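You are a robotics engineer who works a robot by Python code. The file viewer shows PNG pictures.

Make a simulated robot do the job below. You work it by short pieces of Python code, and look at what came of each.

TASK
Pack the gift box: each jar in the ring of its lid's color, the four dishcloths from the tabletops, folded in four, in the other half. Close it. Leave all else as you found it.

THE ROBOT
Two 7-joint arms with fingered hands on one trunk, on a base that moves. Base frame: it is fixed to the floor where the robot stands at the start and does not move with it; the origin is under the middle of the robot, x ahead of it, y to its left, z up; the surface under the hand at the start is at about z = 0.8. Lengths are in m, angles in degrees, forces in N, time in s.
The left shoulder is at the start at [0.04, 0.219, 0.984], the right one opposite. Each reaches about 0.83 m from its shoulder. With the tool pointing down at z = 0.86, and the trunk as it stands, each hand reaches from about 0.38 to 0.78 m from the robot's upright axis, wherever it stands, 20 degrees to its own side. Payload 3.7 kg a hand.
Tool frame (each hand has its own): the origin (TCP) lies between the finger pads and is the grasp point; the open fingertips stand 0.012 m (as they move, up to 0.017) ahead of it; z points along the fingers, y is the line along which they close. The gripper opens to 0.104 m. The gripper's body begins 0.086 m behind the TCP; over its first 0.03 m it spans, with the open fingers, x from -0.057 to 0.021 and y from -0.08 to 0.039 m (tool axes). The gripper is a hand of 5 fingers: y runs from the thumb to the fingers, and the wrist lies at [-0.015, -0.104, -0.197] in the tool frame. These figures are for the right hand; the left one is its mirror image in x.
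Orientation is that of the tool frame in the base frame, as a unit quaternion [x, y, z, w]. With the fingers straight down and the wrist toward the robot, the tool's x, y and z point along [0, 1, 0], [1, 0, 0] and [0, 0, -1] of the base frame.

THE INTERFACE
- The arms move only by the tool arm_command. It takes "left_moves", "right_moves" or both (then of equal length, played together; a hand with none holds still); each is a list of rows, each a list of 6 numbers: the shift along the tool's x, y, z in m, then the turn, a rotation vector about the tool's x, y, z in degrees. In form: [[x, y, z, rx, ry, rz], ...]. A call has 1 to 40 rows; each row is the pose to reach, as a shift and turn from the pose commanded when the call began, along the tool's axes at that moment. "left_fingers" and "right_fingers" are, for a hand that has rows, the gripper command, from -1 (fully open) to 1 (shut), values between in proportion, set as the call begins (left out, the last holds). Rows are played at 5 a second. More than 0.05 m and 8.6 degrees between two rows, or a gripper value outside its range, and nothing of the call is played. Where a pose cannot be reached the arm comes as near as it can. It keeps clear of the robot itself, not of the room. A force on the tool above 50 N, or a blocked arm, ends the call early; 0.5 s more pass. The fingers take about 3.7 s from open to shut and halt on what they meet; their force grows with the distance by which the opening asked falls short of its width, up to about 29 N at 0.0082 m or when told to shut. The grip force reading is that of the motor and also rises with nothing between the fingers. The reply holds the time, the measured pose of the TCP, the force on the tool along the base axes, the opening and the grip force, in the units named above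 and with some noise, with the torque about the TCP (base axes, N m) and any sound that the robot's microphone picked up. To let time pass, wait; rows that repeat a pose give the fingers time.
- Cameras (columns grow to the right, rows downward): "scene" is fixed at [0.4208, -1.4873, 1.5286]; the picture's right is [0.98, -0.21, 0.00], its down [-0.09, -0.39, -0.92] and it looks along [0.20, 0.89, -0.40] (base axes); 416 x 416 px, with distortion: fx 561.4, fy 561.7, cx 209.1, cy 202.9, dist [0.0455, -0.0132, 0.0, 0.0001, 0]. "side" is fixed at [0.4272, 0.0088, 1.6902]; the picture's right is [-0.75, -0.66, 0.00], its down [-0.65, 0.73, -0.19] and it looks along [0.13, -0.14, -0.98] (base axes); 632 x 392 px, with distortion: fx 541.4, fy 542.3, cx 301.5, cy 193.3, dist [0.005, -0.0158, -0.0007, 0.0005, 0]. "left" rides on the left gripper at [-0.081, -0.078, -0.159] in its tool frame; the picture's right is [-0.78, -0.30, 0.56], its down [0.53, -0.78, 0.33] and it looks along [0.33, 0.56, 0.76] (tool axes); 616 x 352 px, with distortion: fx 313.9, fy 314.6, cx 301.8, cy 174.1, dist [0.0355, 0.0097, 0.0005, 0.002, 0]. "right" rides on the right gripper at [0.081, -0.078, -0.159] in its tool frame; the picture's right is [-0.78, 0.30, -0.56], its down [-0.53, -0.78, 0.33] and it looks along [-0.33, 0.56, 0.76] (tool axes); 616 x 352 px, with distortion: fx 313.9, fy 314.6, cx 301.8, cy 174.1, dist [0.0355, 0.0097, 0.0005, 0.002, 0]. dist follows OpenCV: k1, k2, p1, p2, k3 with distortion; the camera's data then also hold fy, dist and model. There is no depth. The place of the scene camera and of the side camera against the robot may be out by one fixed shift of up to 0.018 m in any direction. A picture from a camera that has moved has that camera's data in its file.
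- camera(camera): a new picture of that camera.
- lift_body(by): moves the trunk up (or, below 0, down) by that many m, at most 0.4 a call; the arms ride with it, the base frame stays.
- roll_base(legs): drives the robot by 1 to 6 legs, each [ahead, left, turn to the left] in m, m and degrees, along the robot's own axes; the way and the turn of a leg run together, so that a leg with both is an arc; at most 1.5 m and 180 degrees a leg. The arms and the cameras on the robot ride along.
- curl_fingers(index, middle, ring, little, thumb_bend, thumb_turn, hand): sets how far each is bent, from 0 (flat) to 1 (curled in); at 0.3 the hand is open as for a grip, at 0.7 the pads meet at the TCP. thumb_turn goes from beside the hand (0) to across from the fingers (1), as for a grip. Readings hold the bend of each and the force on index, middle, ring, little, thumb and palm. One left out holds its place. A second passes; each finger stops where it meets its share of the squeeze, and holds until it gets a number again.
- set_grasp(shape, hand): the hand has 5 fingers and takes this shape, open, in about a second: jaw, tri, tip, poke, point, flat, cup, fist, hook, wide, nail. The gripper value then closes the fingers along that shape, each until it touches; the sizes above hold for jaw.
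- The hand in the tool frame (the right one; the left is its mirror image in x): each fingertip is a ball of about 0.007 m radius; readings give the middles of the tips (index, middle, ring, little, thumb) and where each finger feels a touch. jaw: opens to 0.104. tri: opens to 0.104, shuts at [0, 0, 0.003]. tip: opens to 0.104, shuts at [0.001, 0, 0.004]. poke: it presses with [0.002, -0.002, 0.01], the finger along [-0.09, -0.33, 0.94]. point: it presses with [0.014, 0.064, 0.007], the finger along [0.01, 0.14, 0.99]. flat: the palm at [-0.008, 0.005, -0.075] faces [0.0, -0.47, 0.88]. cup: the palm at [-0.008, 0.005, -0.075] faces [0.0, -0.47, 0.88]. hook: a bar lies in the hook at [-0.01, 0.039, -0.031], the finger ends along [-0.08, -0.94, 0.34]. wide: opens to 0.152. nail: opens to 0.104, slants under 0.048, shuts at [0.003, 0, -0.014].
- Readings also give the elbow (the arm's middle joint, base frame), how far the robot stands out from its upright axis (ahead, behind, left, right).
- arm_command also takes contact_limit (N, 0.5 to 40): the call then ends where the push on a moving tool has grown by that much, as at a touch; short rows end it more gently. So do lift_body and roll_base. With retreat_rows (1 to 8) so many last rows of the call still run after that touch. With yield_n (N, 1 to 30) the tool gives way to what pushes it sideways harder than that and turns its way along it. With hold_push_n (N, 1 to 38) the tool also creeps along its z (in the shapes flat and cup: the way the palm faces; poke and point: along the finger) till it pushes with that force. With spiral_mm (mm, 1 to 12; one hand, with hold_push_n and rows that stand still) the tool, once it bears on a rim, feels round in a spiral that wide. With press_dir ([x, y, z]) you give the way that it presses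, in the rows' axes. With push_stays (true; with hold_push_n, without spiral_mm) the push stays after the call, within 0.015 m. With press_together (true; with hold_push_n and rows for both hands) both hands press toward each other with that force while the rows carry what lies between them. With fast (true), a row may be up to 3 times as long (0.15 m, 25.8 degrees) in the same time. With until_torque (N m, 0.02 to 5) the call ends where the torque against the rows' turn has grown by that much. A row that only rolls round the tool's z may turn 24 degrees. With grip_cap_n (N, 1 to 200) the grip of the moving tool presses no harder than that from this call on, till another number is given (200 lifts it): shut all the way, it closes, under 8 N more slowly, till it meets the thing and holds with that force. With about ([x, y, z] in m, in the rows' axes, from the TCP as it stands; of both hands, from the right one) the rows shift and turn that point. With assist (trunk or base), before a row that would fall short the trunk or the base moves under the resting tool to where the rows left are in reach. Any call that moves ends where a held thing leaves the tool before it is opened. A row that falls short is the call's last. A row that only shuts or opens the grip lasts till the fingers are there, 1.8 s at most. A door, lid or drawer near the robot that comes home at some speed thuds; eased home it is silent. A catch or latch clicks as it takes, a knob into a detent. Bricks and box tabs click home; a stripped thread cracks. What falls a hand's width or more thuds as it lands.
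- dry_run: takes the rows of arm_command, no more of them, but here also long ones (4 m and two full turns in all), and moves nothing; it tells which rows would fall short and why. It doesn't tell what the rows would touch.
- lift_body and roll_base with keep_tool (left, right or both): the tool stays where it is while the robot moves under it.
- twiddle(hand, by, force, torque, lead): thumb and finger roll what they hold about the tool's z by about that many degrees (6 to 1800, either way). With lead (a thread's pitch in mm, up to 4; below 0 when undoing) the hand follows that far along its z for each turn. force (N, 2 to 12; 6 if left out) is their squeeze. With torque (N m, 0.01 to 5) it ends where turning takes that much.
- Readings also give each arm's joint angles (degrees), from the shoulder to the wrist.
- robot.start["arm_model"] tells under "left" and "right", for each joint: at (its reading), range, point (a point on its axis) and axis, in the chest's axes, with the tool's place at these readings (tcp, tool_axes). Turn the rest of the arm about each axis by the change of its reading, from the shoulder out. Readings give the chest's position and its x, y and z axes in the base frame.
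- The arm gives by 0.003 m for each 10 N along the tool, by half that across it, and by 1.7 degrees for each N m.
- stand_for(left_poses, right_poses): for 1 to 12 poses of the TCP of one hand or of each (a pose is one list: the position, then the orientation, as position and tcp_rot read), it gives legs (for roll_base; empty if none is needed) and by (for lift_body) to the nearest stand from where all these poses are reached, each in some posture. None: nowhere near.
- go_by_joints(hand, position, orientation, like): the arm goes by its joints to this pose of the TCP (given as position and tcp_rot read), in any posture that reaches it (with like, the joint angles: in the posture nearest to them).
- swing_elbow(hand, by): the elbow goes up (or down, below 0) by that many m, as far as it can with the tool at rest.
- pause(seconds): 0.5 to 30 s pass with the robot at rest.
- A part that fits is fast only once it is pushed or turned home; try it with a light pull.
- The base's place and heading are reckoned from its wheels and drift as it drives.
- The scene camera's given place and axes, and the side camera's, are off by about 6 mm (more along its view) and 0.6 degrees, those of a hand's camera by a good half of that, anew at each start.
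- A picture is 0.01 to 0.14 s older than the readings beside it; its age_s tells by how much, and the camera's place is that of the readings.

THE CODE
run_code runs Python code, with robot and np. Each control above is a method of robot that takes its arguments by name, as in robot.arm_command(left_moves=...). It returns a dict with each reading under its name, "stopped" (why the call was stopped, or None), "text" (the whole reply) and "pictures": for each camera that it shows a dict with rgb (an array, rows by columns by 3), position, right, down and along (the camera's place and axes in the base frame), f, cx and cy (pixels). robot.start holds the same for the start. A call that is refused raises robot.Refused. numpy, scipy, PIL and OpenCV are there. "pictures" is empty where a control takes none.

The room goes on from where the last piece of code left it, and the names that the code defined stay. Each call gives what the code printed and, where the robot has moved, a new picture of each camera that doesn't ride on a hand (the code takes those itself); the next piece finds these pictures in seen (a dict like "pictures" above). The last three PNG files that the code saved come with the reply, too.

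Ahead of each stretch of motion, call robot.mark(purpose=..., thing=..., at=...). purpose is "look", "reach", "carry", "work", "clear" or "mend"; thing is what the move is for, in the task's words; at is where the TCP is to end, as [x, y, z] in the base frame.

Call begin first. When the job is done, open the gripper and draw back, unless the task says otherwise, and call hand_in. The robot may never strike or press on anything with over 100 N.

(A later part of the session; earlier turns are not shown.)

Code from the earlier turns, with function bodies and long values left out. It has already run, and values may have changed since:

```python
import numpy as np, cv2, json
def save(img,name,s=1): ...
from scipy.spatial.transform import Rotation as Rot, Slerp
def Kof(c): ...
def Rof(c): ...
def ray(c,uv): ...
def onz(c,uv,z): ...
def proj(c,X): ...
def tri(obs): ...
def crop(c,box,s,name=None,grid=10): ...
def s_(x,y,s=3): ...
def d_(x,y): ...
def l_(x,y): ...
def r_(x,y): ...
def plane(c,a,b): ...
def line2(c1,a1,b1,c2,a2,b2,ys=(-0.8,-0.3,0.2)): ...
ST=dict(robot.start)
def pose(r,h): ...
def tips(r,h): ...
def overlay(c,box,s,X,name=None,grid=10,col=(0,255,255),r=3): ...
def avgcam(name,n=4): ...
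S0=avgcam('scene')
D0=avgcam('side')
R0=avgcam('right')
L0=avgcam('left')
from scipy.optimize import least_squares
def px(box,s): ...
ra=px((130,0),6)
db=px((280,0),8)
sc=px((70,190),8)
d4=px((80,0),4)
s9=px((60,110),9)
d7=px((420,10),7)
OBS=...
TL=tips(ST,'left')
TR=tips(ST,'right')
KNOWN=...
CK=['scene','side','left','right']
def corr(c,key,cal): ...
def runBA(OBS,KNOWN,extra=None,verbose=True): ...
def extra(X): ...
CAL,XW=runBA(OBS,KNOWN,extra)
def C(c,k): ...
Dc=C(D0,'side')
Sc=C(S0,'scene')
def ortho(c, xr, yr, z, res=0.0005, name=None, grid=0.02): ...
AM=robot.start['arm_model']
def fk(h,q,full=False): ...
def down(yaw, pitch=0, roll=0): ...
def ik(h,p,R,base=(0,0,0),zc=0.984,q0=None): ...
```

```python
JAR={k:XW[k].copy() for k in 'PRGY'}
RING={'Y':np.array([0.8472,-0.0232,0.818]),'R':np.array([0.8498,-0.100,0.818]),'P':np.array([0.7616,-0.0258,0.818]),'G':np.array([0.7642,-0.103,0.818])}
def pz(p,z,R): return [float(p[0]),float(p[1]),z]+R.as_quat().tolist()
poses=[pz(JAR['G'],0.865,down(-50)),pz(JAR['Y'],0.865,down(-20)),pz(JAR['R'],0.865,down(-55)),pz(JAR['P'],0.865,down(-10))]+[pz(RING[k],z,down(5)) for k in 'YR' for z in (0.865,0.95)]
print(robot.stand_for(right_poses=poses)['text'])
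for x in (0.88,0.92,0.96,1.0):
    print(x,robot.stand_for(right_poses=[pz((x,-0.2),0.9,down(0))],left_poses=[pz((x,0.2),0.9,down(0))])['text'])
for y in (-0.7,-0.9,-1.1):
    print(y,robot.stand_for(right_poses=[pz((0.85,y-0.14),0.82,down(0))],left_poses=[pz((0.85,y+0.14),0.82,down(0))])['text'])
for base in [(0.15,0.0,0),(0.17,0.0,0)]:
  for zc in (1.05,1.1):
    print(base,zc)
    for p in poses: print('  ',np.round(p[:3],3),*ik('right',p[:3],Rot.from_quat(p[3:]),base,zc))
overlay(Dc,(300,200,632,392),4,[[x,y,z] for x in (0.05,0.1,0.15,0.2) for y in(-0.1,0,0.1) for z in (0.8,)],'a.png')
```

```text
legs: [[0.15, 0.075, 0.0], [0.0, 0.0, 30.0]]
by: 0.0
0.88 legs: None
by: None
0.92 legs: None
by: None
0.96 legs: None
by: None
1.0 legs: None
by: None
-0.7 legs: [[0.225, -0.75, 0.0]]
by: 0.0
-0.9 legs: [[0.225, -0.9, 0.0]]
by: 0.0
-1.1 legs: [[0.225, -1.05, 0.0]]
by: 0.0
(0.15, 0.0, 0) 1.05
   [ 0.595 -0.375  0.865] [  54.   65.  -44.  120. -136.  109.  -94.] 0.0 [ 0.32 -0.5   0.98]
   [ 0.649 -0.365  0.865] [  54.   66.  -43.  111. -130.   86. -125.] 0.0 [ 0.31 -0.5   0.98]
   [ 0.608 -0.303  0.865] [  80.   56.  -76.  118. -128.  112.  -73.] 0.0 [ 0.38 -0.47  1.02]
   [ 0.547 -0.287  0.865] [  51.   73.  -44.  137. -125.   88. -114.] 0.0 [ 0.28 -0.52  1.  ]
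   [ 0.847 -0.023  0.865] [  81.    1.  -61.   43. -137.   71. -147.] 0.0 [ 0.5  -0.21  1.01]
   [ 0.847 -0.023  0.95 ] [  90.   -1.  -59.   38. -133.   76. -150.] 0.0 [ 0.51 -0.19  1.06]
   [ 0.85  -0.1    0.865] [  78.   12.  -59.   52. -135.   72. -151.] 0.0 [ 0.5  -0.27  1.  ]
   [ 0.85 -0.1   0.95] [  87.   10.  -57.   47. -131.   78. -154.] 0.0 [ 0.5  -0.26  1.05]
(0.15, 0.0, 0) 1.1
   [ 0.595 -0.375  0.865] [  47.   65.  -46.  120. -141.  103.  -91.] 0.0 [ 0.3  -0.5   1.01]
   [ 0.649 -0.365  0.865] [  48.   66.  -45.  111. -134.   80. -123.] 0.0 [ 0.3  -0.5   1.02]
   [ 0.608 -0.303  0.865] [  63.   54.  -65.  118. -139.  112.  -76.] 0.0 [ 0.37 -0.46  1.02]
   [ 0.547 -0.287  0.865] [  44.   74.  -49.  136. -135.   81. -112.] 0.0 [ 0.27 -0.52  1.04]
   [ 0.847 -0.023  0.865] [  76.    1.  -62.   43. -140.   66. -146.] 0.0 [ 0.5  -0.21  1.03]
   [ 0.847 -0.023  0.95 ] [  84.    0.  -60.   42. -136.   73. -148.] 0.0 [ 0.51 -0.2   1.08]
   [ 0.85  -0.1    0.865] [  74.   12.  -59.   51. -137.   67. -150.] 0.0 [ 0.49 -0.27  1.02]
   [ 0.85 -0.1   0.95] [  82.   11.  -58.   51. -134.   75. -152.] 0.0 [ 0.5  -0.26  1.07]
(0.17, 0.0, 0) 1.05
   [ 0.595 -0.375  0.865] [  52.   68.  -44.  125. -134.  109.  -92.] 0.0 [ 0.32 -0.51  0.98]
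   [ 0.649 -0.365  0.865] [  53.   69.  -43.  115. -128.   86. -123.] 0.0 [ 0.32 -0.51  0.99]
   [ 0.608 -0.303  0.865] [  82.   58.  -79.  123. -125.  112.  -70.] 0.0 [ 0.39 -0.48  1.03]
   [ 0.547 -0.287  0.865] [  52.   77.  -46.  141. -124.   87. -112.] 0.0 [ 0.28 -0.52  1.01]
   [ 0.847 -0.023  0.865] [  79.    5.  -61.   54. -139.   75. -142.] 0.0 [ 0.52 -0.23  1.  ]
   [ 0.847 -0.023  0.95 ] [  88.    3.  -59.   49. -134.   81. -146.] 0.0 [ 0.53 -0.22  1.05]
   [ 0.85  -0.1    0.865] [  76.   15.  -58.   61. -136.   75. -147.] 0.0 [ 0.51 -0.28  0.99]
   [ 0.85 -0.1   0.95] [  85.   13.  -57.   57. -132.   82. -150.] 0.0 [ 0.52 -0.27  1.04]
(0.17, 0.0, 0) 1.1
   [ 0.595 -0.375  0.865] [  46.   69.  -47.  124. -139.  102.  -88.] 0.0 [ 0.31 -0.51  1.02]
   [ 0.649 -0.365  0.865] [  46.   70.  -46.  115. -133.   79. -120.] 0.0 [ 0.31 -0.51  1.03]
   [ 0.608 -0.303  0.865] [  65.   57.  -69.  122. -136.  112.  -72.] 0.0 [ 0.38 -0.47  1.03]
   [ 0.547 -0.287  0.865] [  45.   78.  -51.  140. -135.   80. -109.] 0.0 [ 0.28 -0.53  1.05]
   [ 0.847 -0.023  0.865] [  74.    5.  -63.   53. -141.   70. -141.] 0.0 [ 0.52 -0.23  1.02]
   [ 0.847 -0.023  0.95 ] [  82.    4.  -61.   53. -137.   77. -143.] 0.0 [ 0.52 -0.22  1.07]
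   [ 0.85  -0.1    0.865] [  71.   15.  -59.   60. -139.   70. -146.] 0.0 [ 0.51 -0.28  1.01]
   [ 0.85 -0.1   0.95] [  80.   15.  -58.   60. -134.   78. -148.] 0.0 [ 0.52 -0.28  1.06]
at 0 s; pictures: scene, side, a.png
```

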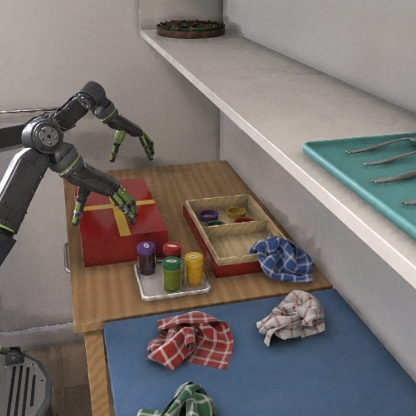

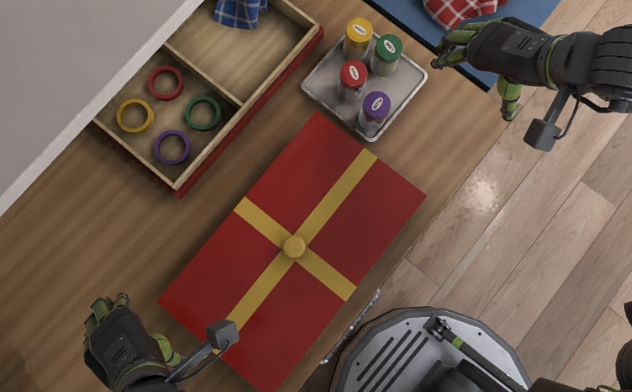

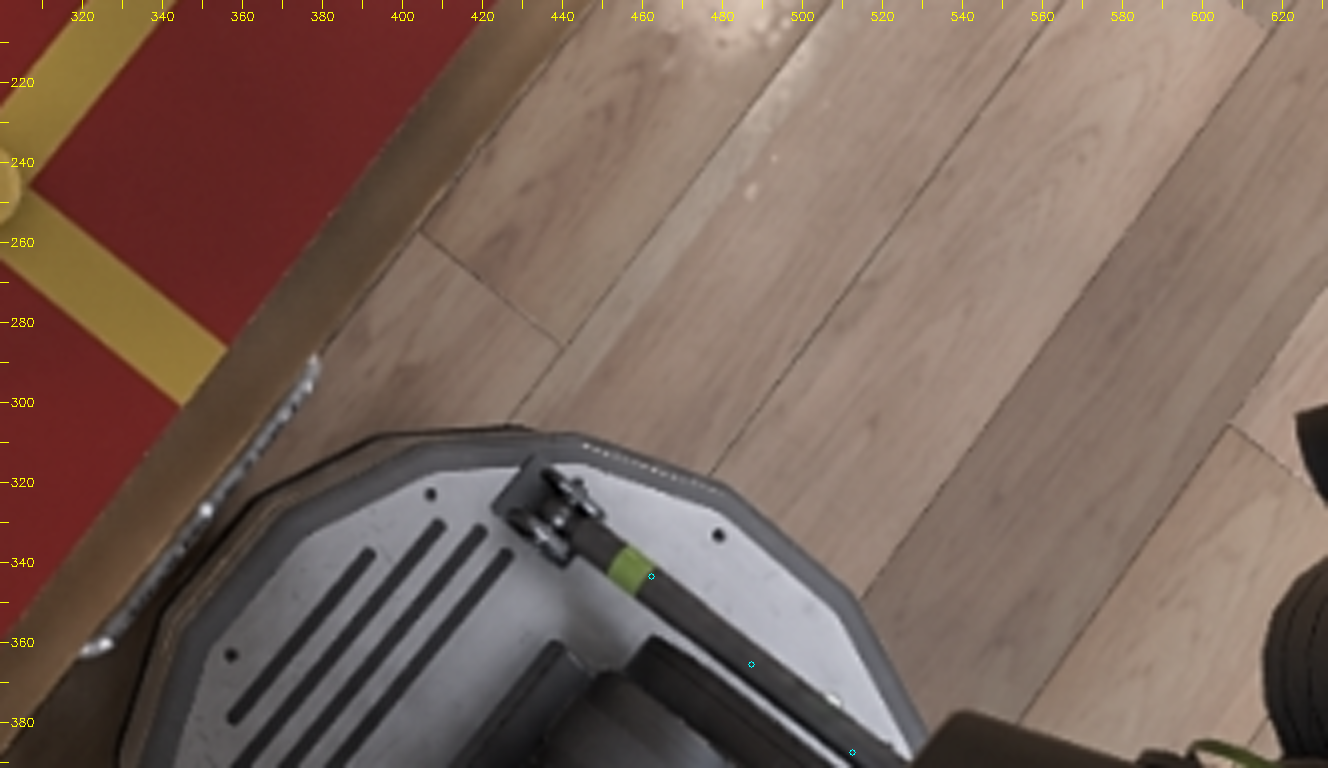

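```python
LOG=[]
CMD={'left':None,'right':None}
def upd(r):
    global ST
    if 'left_position' in r: ST=r
    LOG.append({k:v for k,v in r.items() if k!='pictures'})
    return r
def brief(r,hs=('left','right')):
    print('t',r.get('time_s'),'stopped:',r['stopped'],'base',r.get('robot x, y, heading'),'chest z',r.get('chest position',[0,0,0])[2])
    for h in hs:
        p,R=pose(r,h);y=R.apply([0,1,0]);z=R.apply([0,0,1])
        print(' ',h,p,'yaw %.1f'%np.degrees(np.arctan2(y[1],y[0])),'z',z.round(2),'F',r[h+'_wrist_force'],'w',r[h+'_gripper_width'],'gf',r[h+'_finger_force'],r[h+'_finger forces'],'\n     q',r[h+'_joint angles'],'elb',r[h+'_elbow'])
    known=('time_s','left_','right_','trunk','robot x','stands','chest')
    for ln in r['text'].split('\n'):
        if not ln.startswith(known): print('  >>',ln)
def cur(h):
    p,R=pose(ST,h)
    if CMD[h] is not None and np.linalg.norm(CMD[h][0]-p)<0.003 and (CMD[h][1].inv()*R).magnitude()<0.02: return CMD[h]
    return p,R
def dense(p0,R0_,wps,blend):
    Ps=[np.array(p0,float)];Rs=[R0_]
    for w in wps:
        Ps.append(np.array(w[0],float));Rs.append(w[1] if len(w)>1 and w[1] is not None else Rs[-1])
    n=len(Ps)-1;sl=Slerp(np.arange(n+1),Rot.concatenate(Rs));Ps=np.array(Ps)
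    L=np.maximum(np.linalg.norm(np.diff(Ps,axis=0),axis=1),1e-6)
    lin=lambda u:np.array([np.interp(u,np.arange(n+1),Ps[:,k]) for k in range(3)]).T
    u=np.linspace(0,n,200*n+1);X=lin(u)
    return u,X,sl,Ps,L,lin
def blendpath(p0,R0_,wps,blend):
    u,X,sl,Ps,L,lin=dense(p0,R0_,wps,blend)
    for i in range(1,len(Ps)-1):
        b=blend if np.isscalar(blend) else blend[i-1]
        a=min(b/L[i-1],0.5);c=min(b/L[i],0.5)
        if a<=0: continue
        A=lin(i-a);B=lin(i+c);m=(u>=i-a)&(u<=i+c)
        t=np.where(u[m]<i,0.5*(u[m]-(i-a))/a,0.5+0.5*(u[m]-i)/c)[:,None]
        X[m]=(1-t)**2*A+2*t*(1-t)*Ps[i]+t**2*B
    return X,sl(np.clip(u,0,len(Ps)-1))
def plan(spec,v=0.2,w=38,blend=0.04,acc=0.6,vend=None,nmin=1):
    # spec: {hand:[(p,R),...]} with equally many waypoints; returns {hand:[(p,R) per row]}
    D={h:blendpath(*cur(h),wps,blend) for h,wps in spec.items()}
    ds=np.max([np.maximum(np.linalg.norm(np.diff(X,axis=0),axis=1),np.degrees((R[:-1].inv()*R[1:]).magnitude())*v/w) for X,R in D.values()],axis=0)+1e-9
    s=np.r_[0,np.cumsum(ds)];sm=(s[1:]+s[:-1])/2
    ve=0.02 if vend is None else vend
    vv=np.minimum(v,np.minimum(np.sqrt(0.03**2+2*acc*sm),np.sqrt(ve**2+2*acc*0.5*(s[-1]-sm))))
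    t=np.r_[0,np.cumsum(ds/vv)];n=max(nmin,int(np.ceil(t[-1]/0.2)))
    idx=np.interp(np.arange(1,n+1)*t[-1]/n,t,np.arange(len(t)))
    out={}
    for h,(X,R) in D.items():
        Pp=np.array([np.interp(idx,np.arange(len(X)),X[:,k]) for k in range(3)]).T
        out[h]=[(Pp[i],R[int(round(idx[i]))]) for i in range(n)]
    return out
def torows(h,poses):
    p0,R0_=cur(h)
    return [np.r_[R0_.inv().apply(p-p0),np.degrees((R0_.inv()*R).as_rotvec())].round(5).tolist() for p,R in poses]
def play(PP,fingers=None,dry=False,show=True,**kw):
    n=len(next(iter(PP.values())))
    if dry:
        k=max(1,int(np.ceil(n/40)))
        r=robot.dry_run(**{h+'_moves':torows(h,P_[::-1][::k][::-1]) for h,P_ in PP.items()});print(n,r['text']);return r
    for i in range(0,n,40):
        a={h+'_moves':torows(h,P_[i:i+40]) for h,P_ in PP.items()}
        for h,f in (fingers or {}).items(): a[h+'_fingers']=float(f)
        r=upd(robot.arm_command(**a,**kw))
        for h,P_ in PP.items(): CMD[h]=None if r['stopped'] else P_[i:i+40][-1]
        if r['stopped']: break
    if show: brief(r,tuple(PP))
    return r
def go(h,wps,f=None,v=0.2,w=38,blend=0.04,dry=False,show=True,nmin=1,**kw):
    return play(plan({h:wps},v,w,blend,nmin=nmin),None if f is None else {h:f},dry,show,**kw)
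def hold(h,n,f=None,show=True,**kw):
    hs=[h] if isinstance(h,str) else h
    return play({k:[cur(k)]*n for k in hs},None if f is None else {k:f for k in hs},False,show,**kw)
def gv(w): return float(np.clip(1-2*w/0.104,-1,1))
def mark(p,t,at): robot.mark(purpose=p,thing=t,at=[round(float(a),3) for a in at])
def cam(k,n=2): return C(avgcam(k,n),k)
mark('reach','green jar',[0.595,-0.375,0.865])
r=upd(robot.lift_body(by=0.10,keep_tool='left'));brief(r)
r=upd(robot.roll_base(legs=[[0.15,0,0]],keep_tool='left'));brief(r)
r=upd(robot.set_grasp(shape='tri',hand='right'));print(r['text'])
save(cam('right')['rgb'],'a.png',2)
```

```text
t 2.2 stopped: None base [-0.0013, -0.0005, -0.0] chest z 1.0838
  left [0.5623 0.1828 0.9345] yaw 0.3 z [-0.01  0.01 -1.  ] F [0.1, 0.0, 0.0] w 0.1036 gf 0.0 [0.0, 0.0, 0.0, 0.1, 0.0, 0.0] 
     q [74.0, 40.0, -58.6, 100.7, 51.2, -90.1, 49.7] elb [0.287, 0.4099, 1.025]
  right [ 0.4522 -0.3531  1.0843] yaw -0.4 z [-0.01  0.   -1.  ] F [0.1, -0.1, 0.2] w 0.1036 gf 0.0 [0.1, 0.1, 0.1, 0.0, 0.0, 0.0] 
     q [79.0, 63.2, -33.5, 107.1, -106.0, 106.9, -148.3] elb [0.193, -0.497, 1.071]
t 5.1 stopped: stopped in leg 1: the robot was blocked (the scanner: something stands in an arm's way); the commanded pose is now the measured one base [0.0186, 0.0019, 0.2] chest z 1.0837
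  left [0.5627 0.183  0.9354] yaw 0.3 z [-0.01  0.01 -1.  ] F [0.2, 0.1, 0.0] w 0.1036 gf 0.2 [0.1, 0.0, 0.0, 0.1, 0.0, 0.0] 
     q [73.1, 42.0, -57.9, 106.0, 51.7, -92.0, 52.2] elb [0.3009, 0.4191, 1.023]
  right [ 0.4742 -0.3525  1.084 ] yaw -0.4 z [-0.01  0.   -1.  ] F [0.4, -0.2, 0.1] w 0.1036 gf 0.0 [0.0, 0.1, 0.1, 0.1, 0.1, 0.0] 
     q [78.9, 63.1, -33.5, 107.1, -106.1, 106.9, -148.2] elb [0.215, -0.4971, 1.0711]
  >> stops so far: 1
  >> stopped in leg 1: the robot was blocked (the scanner: something stands in an arm's way); the commanded pose is now the measured one
time_s: 6.0
left_position: [0.5626, 0.183, 0.9354]
left_tcp_rot: [0.705, 0.709, 0.0, -0.005]
left_wrist_force: [0.1, 0.1, 0.0]
left_moment: [-0.01, 0.01, -0.01]
left_gripper_width: 0.1036
left_finger_force: 0.1
left_shape: jaw
left_bend: [0.3, 0.3, 0.3, 0.3, 0.3, 0.97]
left_finger forces: [0.1, 0.1, 0.0, 0.0, 0.0, 0.0]
left_fingertips: [[-0.0053, 0.0585, 0.0028], [0.0115, 0.0588, 0.0034], [0.0274, 0.0602, -0.0001], [0.043, 0.0566, -0.0195], [-0.0005, -0.0593, 0.0023]]
left_joint angles: [73.1, 42.0, -57.9, 106.0, 51.7, -92.0, 52.2]
left_elbow: [0.3009, 0.4191, 1.023]
right_position: [0.4741, -0.3525, 1.0841]
right_tcp_rot: [0.71, 0.705, -0.004, -0.004]
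right_wrist_force: [0.3, -0.1, 0.2]
right_moment: [0.01, 0.06, 0.01]
right_gripper_width: 0.102
right_finger_force: 0.0
right_shape: tri
right_bend: [0.31, 0.3, 0.93, 0.92, 0.3, 0.97]
right_finger forces: [0.0, 0.0, 0.0, 0.0, 0.0, 0.0]
right_fingertips: [[0.0084, 0.0581, 0.0032], [-0.0088, 0.0584, 0.0038], [-0.0246, -0.0081, -0.0527], [-0.037, -0.0083, -0.0554], [-0.0002, -0.0589, 0.0016]]
right_joint angles: [78.9, 63.1, -33.5, 107.2, -106.1, 106.9, -148.2]
right_elbow: [0.215, -0.4971, 1.0711]
trunk travel left (down, up): [-0.322, 0.15]
robot x, y, heading: [0.0186, 0.0019, 0.2]
stands out: [0.62, 0.39, 0.49, 0.57]
chest position: [0.0233, -0.0008, 1.0837]
chest axes: [[1.0, -0.0001, -0.0017], [0.0001, 1.0, 0.0007], [0.0017, -0.0007, 1.0]]
stops so far: 1
at 6 s; pictures: scene, side, a.png
```

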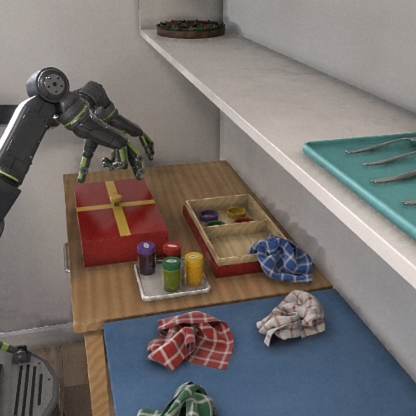

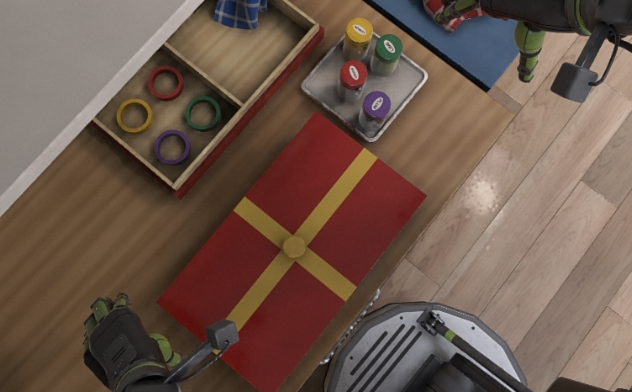

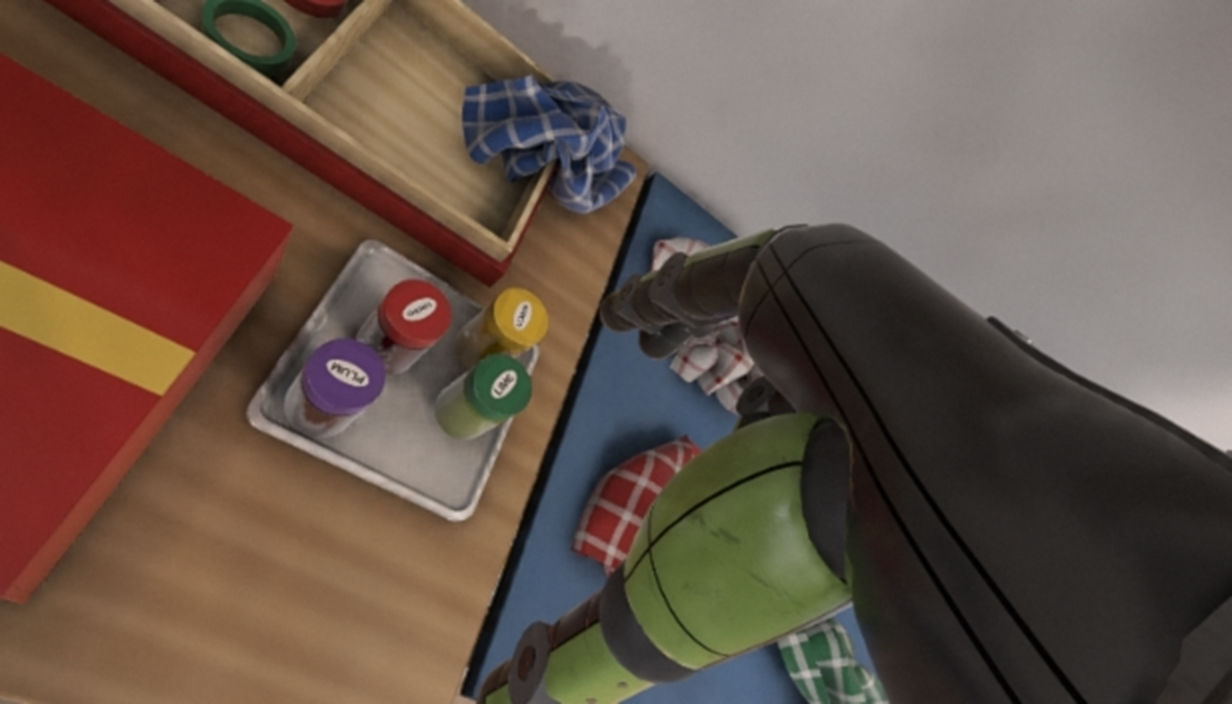

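```python
c7=px((0,290),7)
print('floor/wall',[onz(Sc,c7(*p),0) for p in [(560,368),(200,428)]])
print('table far corners',onz(Sc,s_(681,483),0.8),onz(Sc,s_(190,523),0.8), onz(Sc,(63,174),0.8))
print('wall corner on shelf',onz(Sc,s_(668,85),1.255),onz(Sc,s_(422,91),1.255))
print('shelf front bottom',line2(Sc,s_(422,103),s_(1246,866),Dc,d_(0,520),d_(490,0)))
S1=cam('scene');save(S1['rgb'],'a.png',3)
```

```text
floor/wall [array([0.3237, 0.538 , 0.    ]), array([0.1151, 0.5305, 0.    ])]
table far corners [0.9398 0.451  0.8   ] [0.3391 0.4475 0.8   ] [0.3391 0.4475 0.8   ]
wall corner on shelf [0.9699 0.6535 1.255 ] [0.6626 0.667  1.255 ]
shelf front bottom [array([ 0.691 , -0.8   ,  1.2532]), array([ 0.6748, -0.3   ,  1.2551]), array([0.6587, 0.2   , 1.257 ])]
at 6 s; pictures: a.png
```

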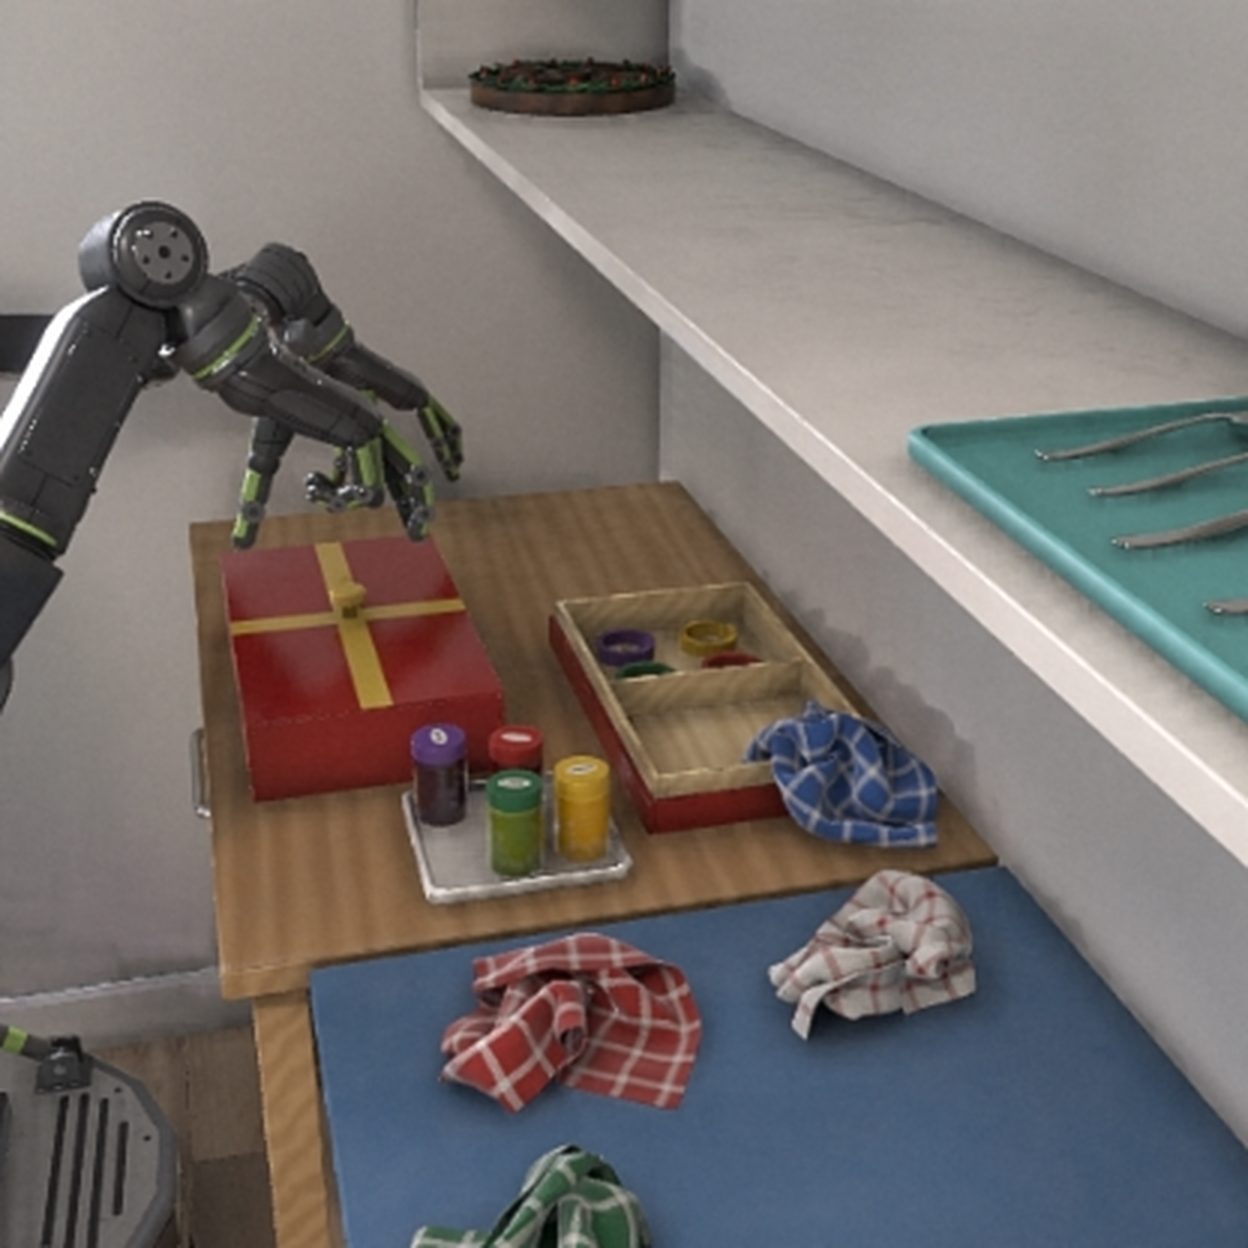

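```python
r=upd(robot.roll_base(legs=[[0.131,-0.002,0]]));brief(r)
CMD={'left':None,'right':None}
R1=cam('right');S1=cam('scene');D1=cam('side')
overlay(R1,(0,0,616,352),2,list(JAR.values())+list(RING.values()),'a.png',20)
```

```text
t 8.0 stopped: None base [0.155, -0.0025, -0.2] chest z 1.0839
  left [0.6932 0.1811 0.935 ] yaw 0.3 z [-0.01  0.01 -1.  ] F [-0.2, 0.3, 0.2] w 0.1036 gf 0.1 [0.1, 0.1, 0.0, 0.1, 0.0, 0.0] 
     q [73.1, 42.0, -57.9, 106.0, 51.7, -92.0, 52.2] elb [0.4311, 0.416, 1.023]
  right [ 0.6048 -0.3545  1.0841] yaw -0.4 z [-0.01  0.   -1.  ] F [0.1, -0.3, 0.3] w 0.102 gf 0.0 [0.1, 0.1, 0.0, 0.0, 0.1, 0.0] 
     q [78.9, 63.1, -33.5, 107.2, -106.0, 106.9, -148.2] elb [0.3459, -0.4989, 1.071]
  >> stops so far: 1
at 8 s; pictures: scene, side, a.png
```

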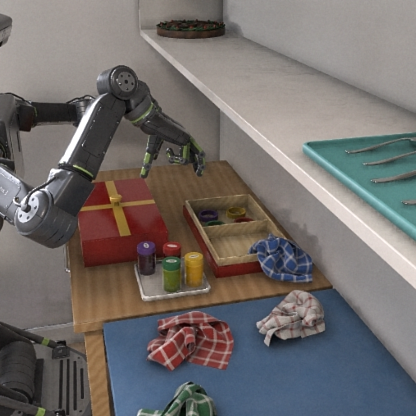

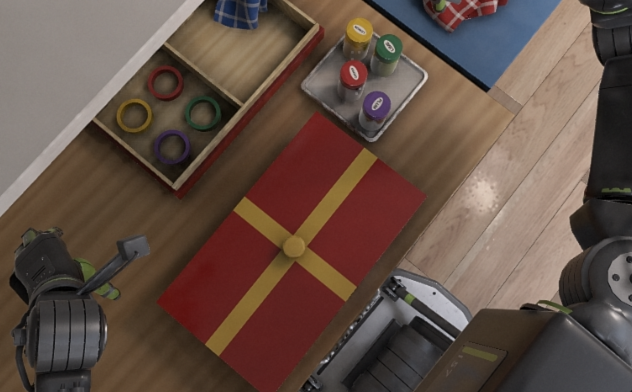

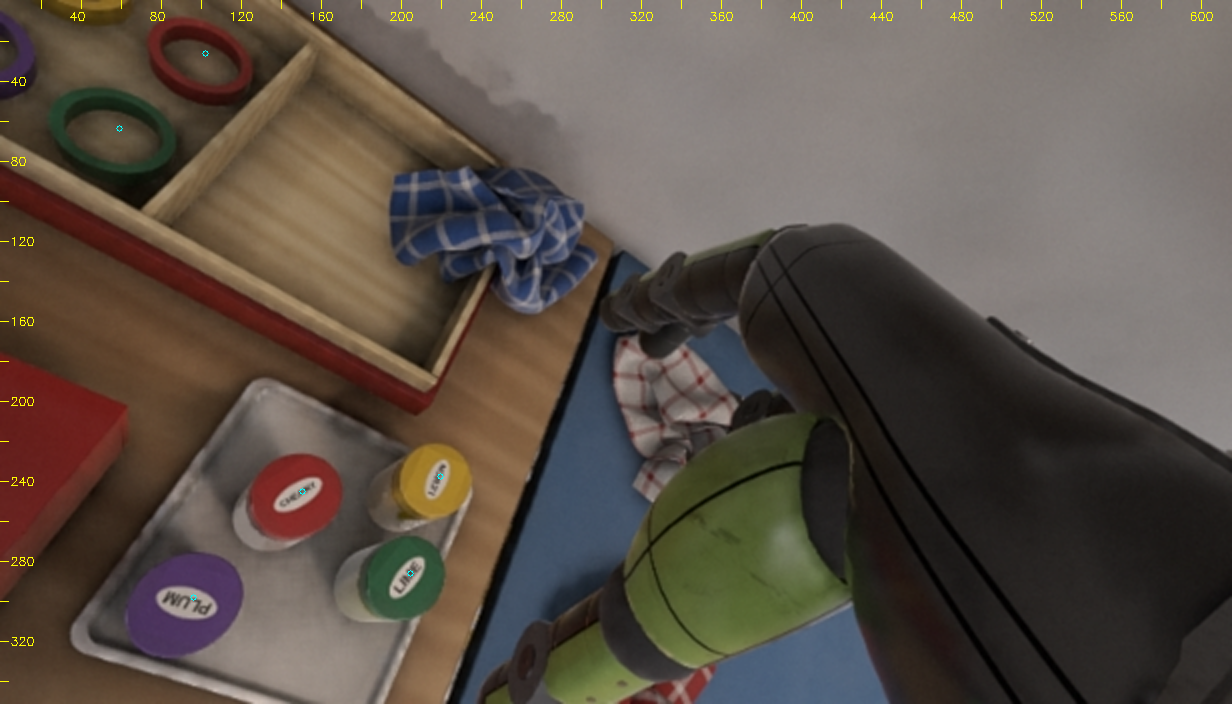

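```python
g=JAR['G'];R_=down(-50)
mark('reach','green jar',[g[0],g[1],0.865])
go('right',[((g[0],g[1],0.96),R_),((g[0],g[1],0.905),R_)],f=gv(0.064))
R2=cam('right')
overlay(R2,(100,50,500,352),3.5,list(JAR.values()),'a.png',20)
print(ST['right_fingertips'])
```

```text
t 10.9 stopped: None base [0.1549, -0.0025, -0.2] chest z 1.0841
  right [ 0.5937 -0.374   0.9063] yaw -49.9 z [ 0.  0. -1.] F [0.5, -0.7, -0.9] w 0.064 gf 0.2 [0.0, 0.1, 0.0, 0.1, 0.1, 0.1] 
     q [67.3, 69.1, -59.3, 121.9, -129.8, 105.6, -89.1] elb [0.315, -0.512, 1.0441]
  >> right joints allow a turn about the tool's z of: [280.0, -70.0]
  >> stops so far: 1
[[0.0092, 0.0386, 0.0042], [-0.0091, 0.0388, 0.0033], [-0.0248, -0.0073, -0.0549], [-0.0361, -0.0086, -0.0614], [0.0001, -0.0398, 0.0036]]
at 11 s; pictures: scene, side, a.png
```

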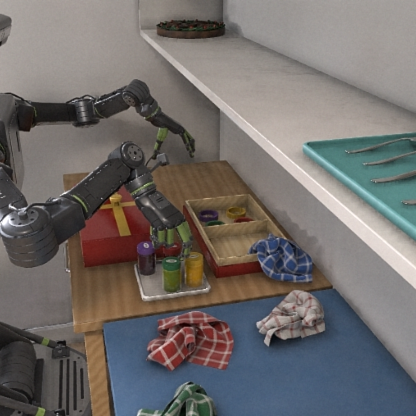

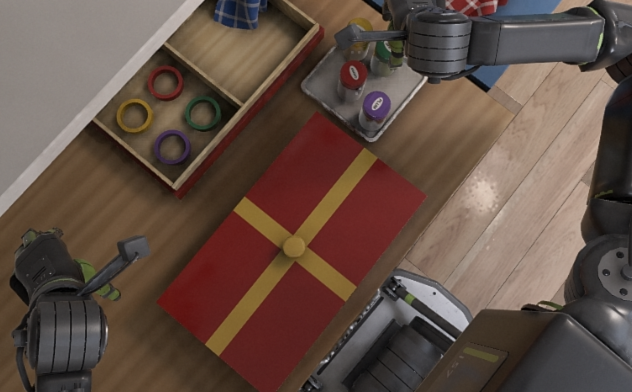

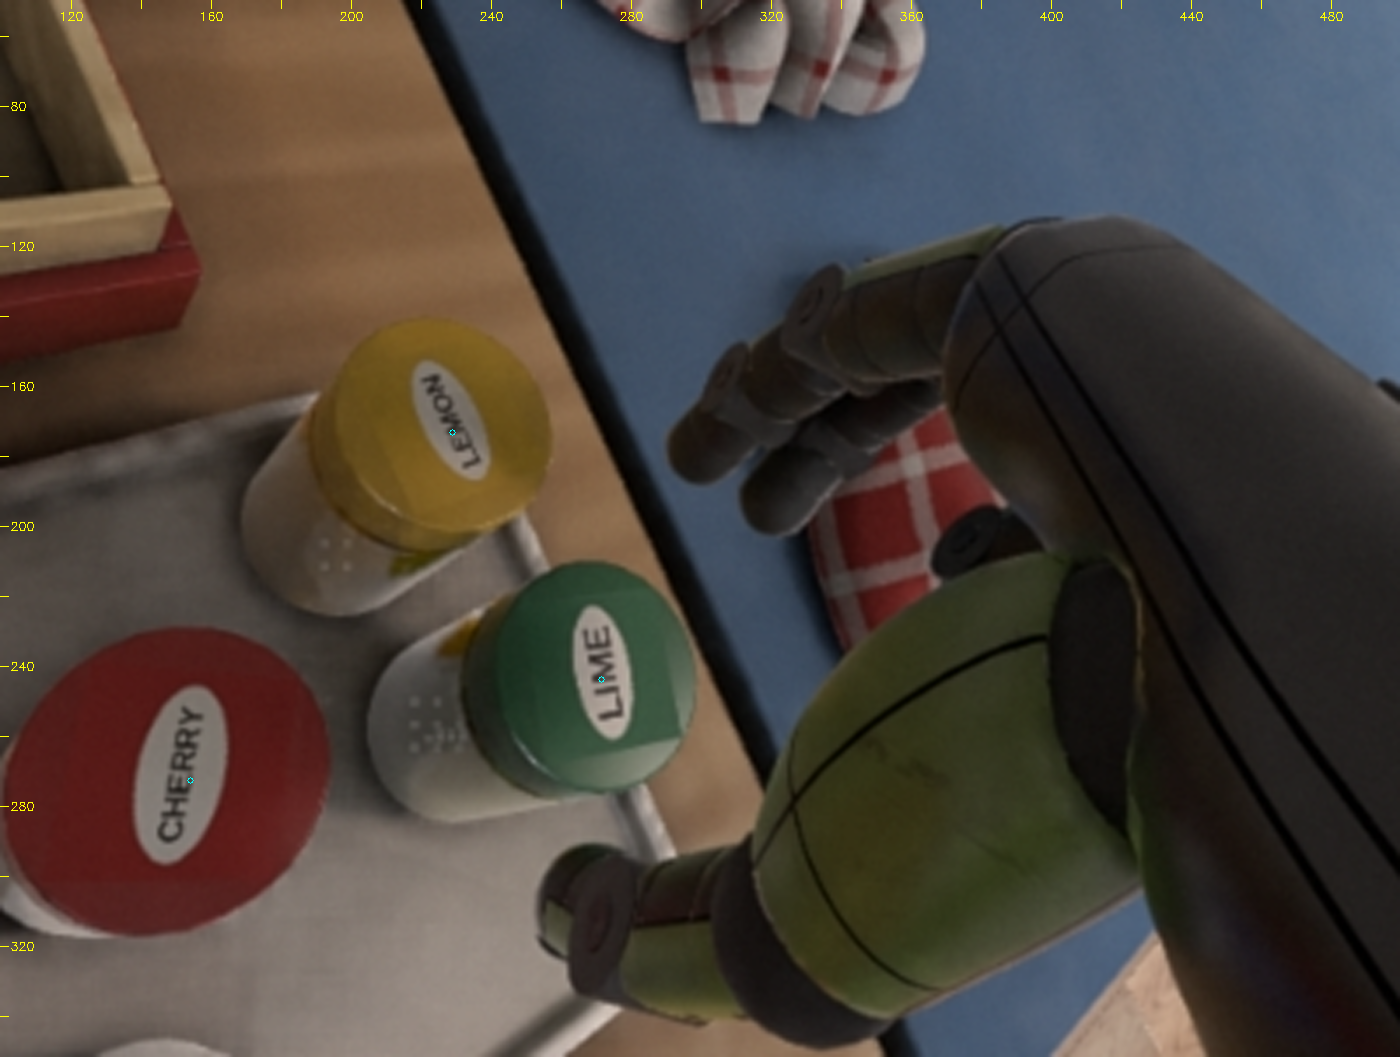

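```python
q=px((100,50),3.5)
for k,p in {'G':(604,672),'Y':(451,420),'R':(181,775)}.items(): print(k,onz(R2,q(*p),0.876),JAR[k])
g=onz(R2,q(604,672),0.876)
go('right',[((g[0],g[1],0.864),R_)],v=0.1)
r=hold('right',2,f=1,grip_cap_n=16)
print(r['right_fingertips'])
```

```text
G [ 0.5954 -0.3757  0.876 ] [ 0.5946 -0.3745  0.876 ]
Y [ 0.6515 -0.3657  0.876 ] [ 0.6492 -0.3649  0.876 ]
R [ 0.6092 -0.3018  0.876 ] [ 0.608  -0.3026  0.876 ]
t 11.9 stopped: None base [0.1549, -0.0025, -0.2] chest z 1.0841
  right [ 0.595  -0.3754  0.8652] yaw -49.9 z [ 0.  0. -1.] F [-0.1, 0.0, -1.0] w 0.064 gf 0.1 [0.0, 0.0, 0.0, 0.0, 0.0, 0.0] 
     q [62.3, 69.6, -62.1, 121.5, -134.2, 100.4, -86.5] elb [0.3091, -0.5131, 1.0342]
  >> right joints allow a turn about the tool's z of: [280.0, -70.0]
  >> stops so far: 1
t 14.0 stopped: None base [0.1549, -0.0025, -0.2] chest z 1.0841
  right [ 0.5951 -0.3755  0.8649] yaw -49.8 z [ 0.  0. -1.] F [0.2, -0.2, -0.8] w 0.0353 gf 16.1 [8.4, 7.9, 0.1, 0.0, 15.5, 0.0] 
     q [62.3, 69.6, -62.1, 121.5, -134.3, 100.4, -86.5] elb [0.3091, -0.5131, 1.0342]
  >> right joints allow a turn about the tool's z of: [280.0, -70.0]
  >> stops so far: 1
[[0.0088, 0.0239, 0.0041], [-0.0095, 0.0245, 0.0043], [-0.0237, -0.0065, -0.0614], [-0.0361, -0.0065, -0.0667], [-0.0001, -0.0267, 0.0029]]
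at 14 s; pictures: scene, side
```

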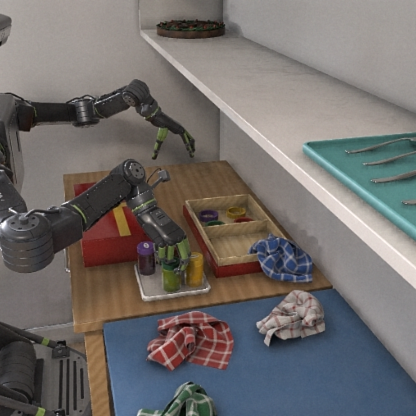

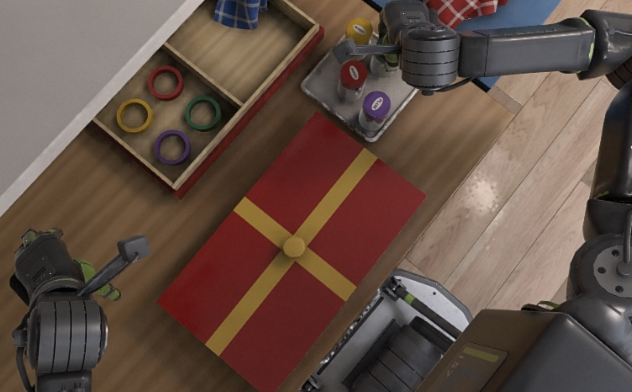

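```python
Rg=cam('right');
t=RING['G'];Rr=down(-10)
mark('carry','green jar',[t[0],t[1],0.867])
p,_=cur('right')
go('right',[((p[0],p[1],0.965),R_),((t[0],t[1],0.965),Rr),((t[0],t[1],0.893),Rr)],blend=[0.02,0.04])
R3=cam('right',3)
def circ(c,r,z=None,n=36):
    a=np.linspace(0,2*np.pi,n,endpoint=False);return np.c_[c[0]+r*np.cos(a),c[1]+r*np.sin(a),np.full(n,c[2] if z is None else z)]
def jarview(c,key,name='a.png'):
    p,R=pose(ST,'right')
    ctr=p+R.apply([0,-0.001,0.063]);top=p+R.apply([0,-0.001,-0.011])
    box=(150,140,350,330);s=6
    im=crop(c,box,s,None,20)
    for X,col in ((np.vstack([circ(RING[k],0.03) for k in RING]),(0,255,255)),(circ(ctr,0.021),(255,0,255)),(circ(top,0.0215),(255,255,255))):
        for u in proj(c,X): cv2.circle(im,(int((u[0]-box[0]+.5)*s),int((u[1]-box[1]+.5)*s)),2,col,-1)
    save(im,name)
jarview(R3,'G'); save(R3['rgb'],'b.png',2)
```

```text
t 17.8 stopped: None base [0.1549, -0.0025, -0.2] chest z 1.0833
  right [ 0.7632 -0.1029  0.8948] yaw -10.0 z [-0. -0. -1.] F [0.4, -0.1, -1.6] w 0.0343 gf 15.9 [8.1, 7.2, 0.0, 0.0, 15.0, 0.1] 
     q [83.7, 24.9, -78.7, 84.5, -131.0, 84.0, -112.1] elb [0.487, -0.337, 1.0551]
  >> right joints allow a turn about the tool's z of: [80.0, -40.0]
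  >> stops so far: 1
at 18 s; pictures: scene, side, a.png, b.png
```

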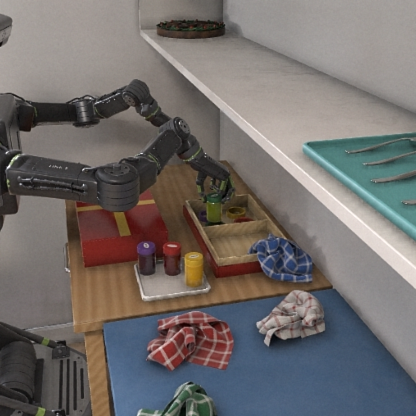

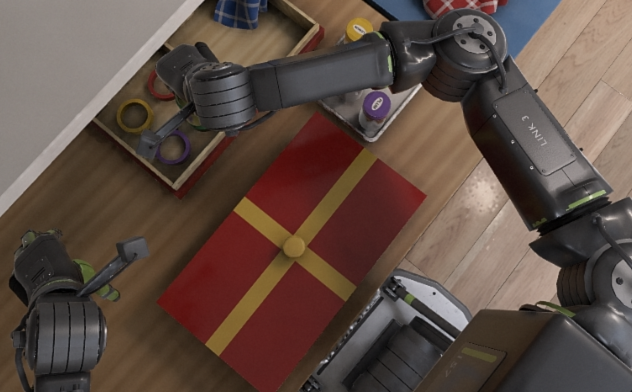

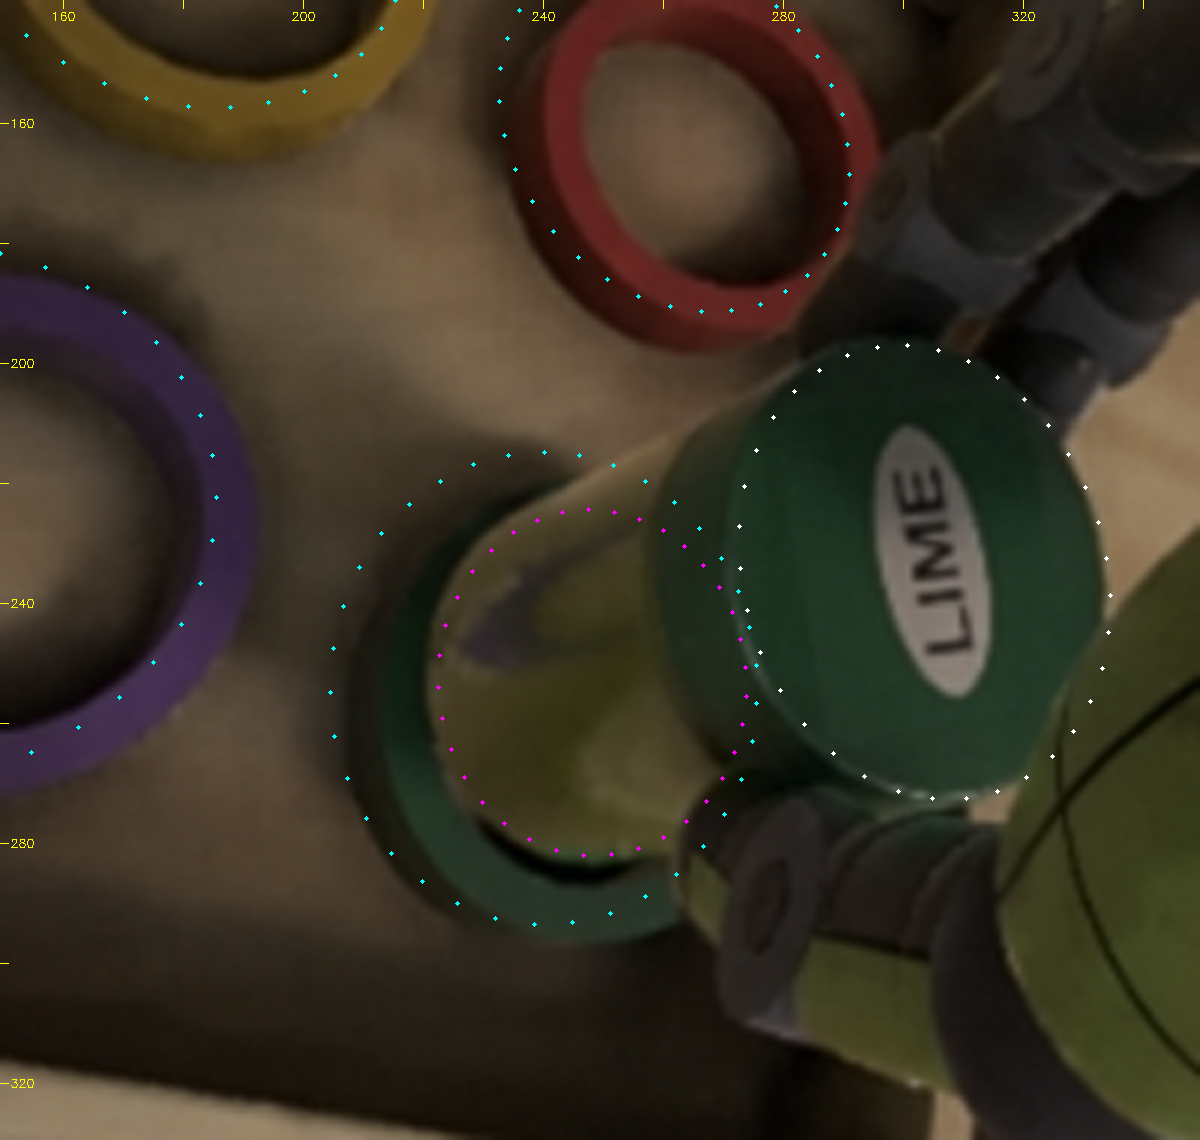

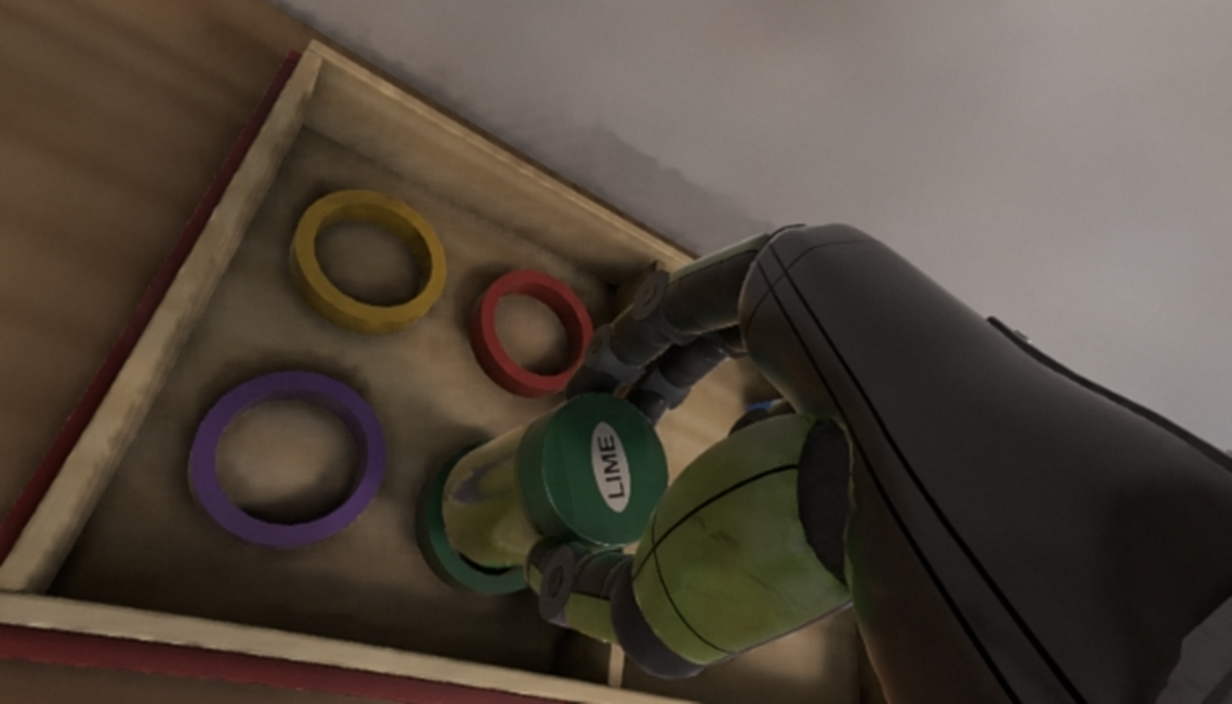

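```python
ortho(R3,(0.68,0.92),(-0.2,0.05),0.818,0.0002,'a.png')
S3=cam('scene',4);p,R=pose(ST,'right')
overlay(S3,(185,170,265,235),14,np.vstack([circ(RING[k],0.03) for k in RING]+[circ(p+R.apply([0,-0.001,0.063]),0.021)]),'b.png',r=1)
```

```text
at 18 s; pictures: a.png, b.png
```

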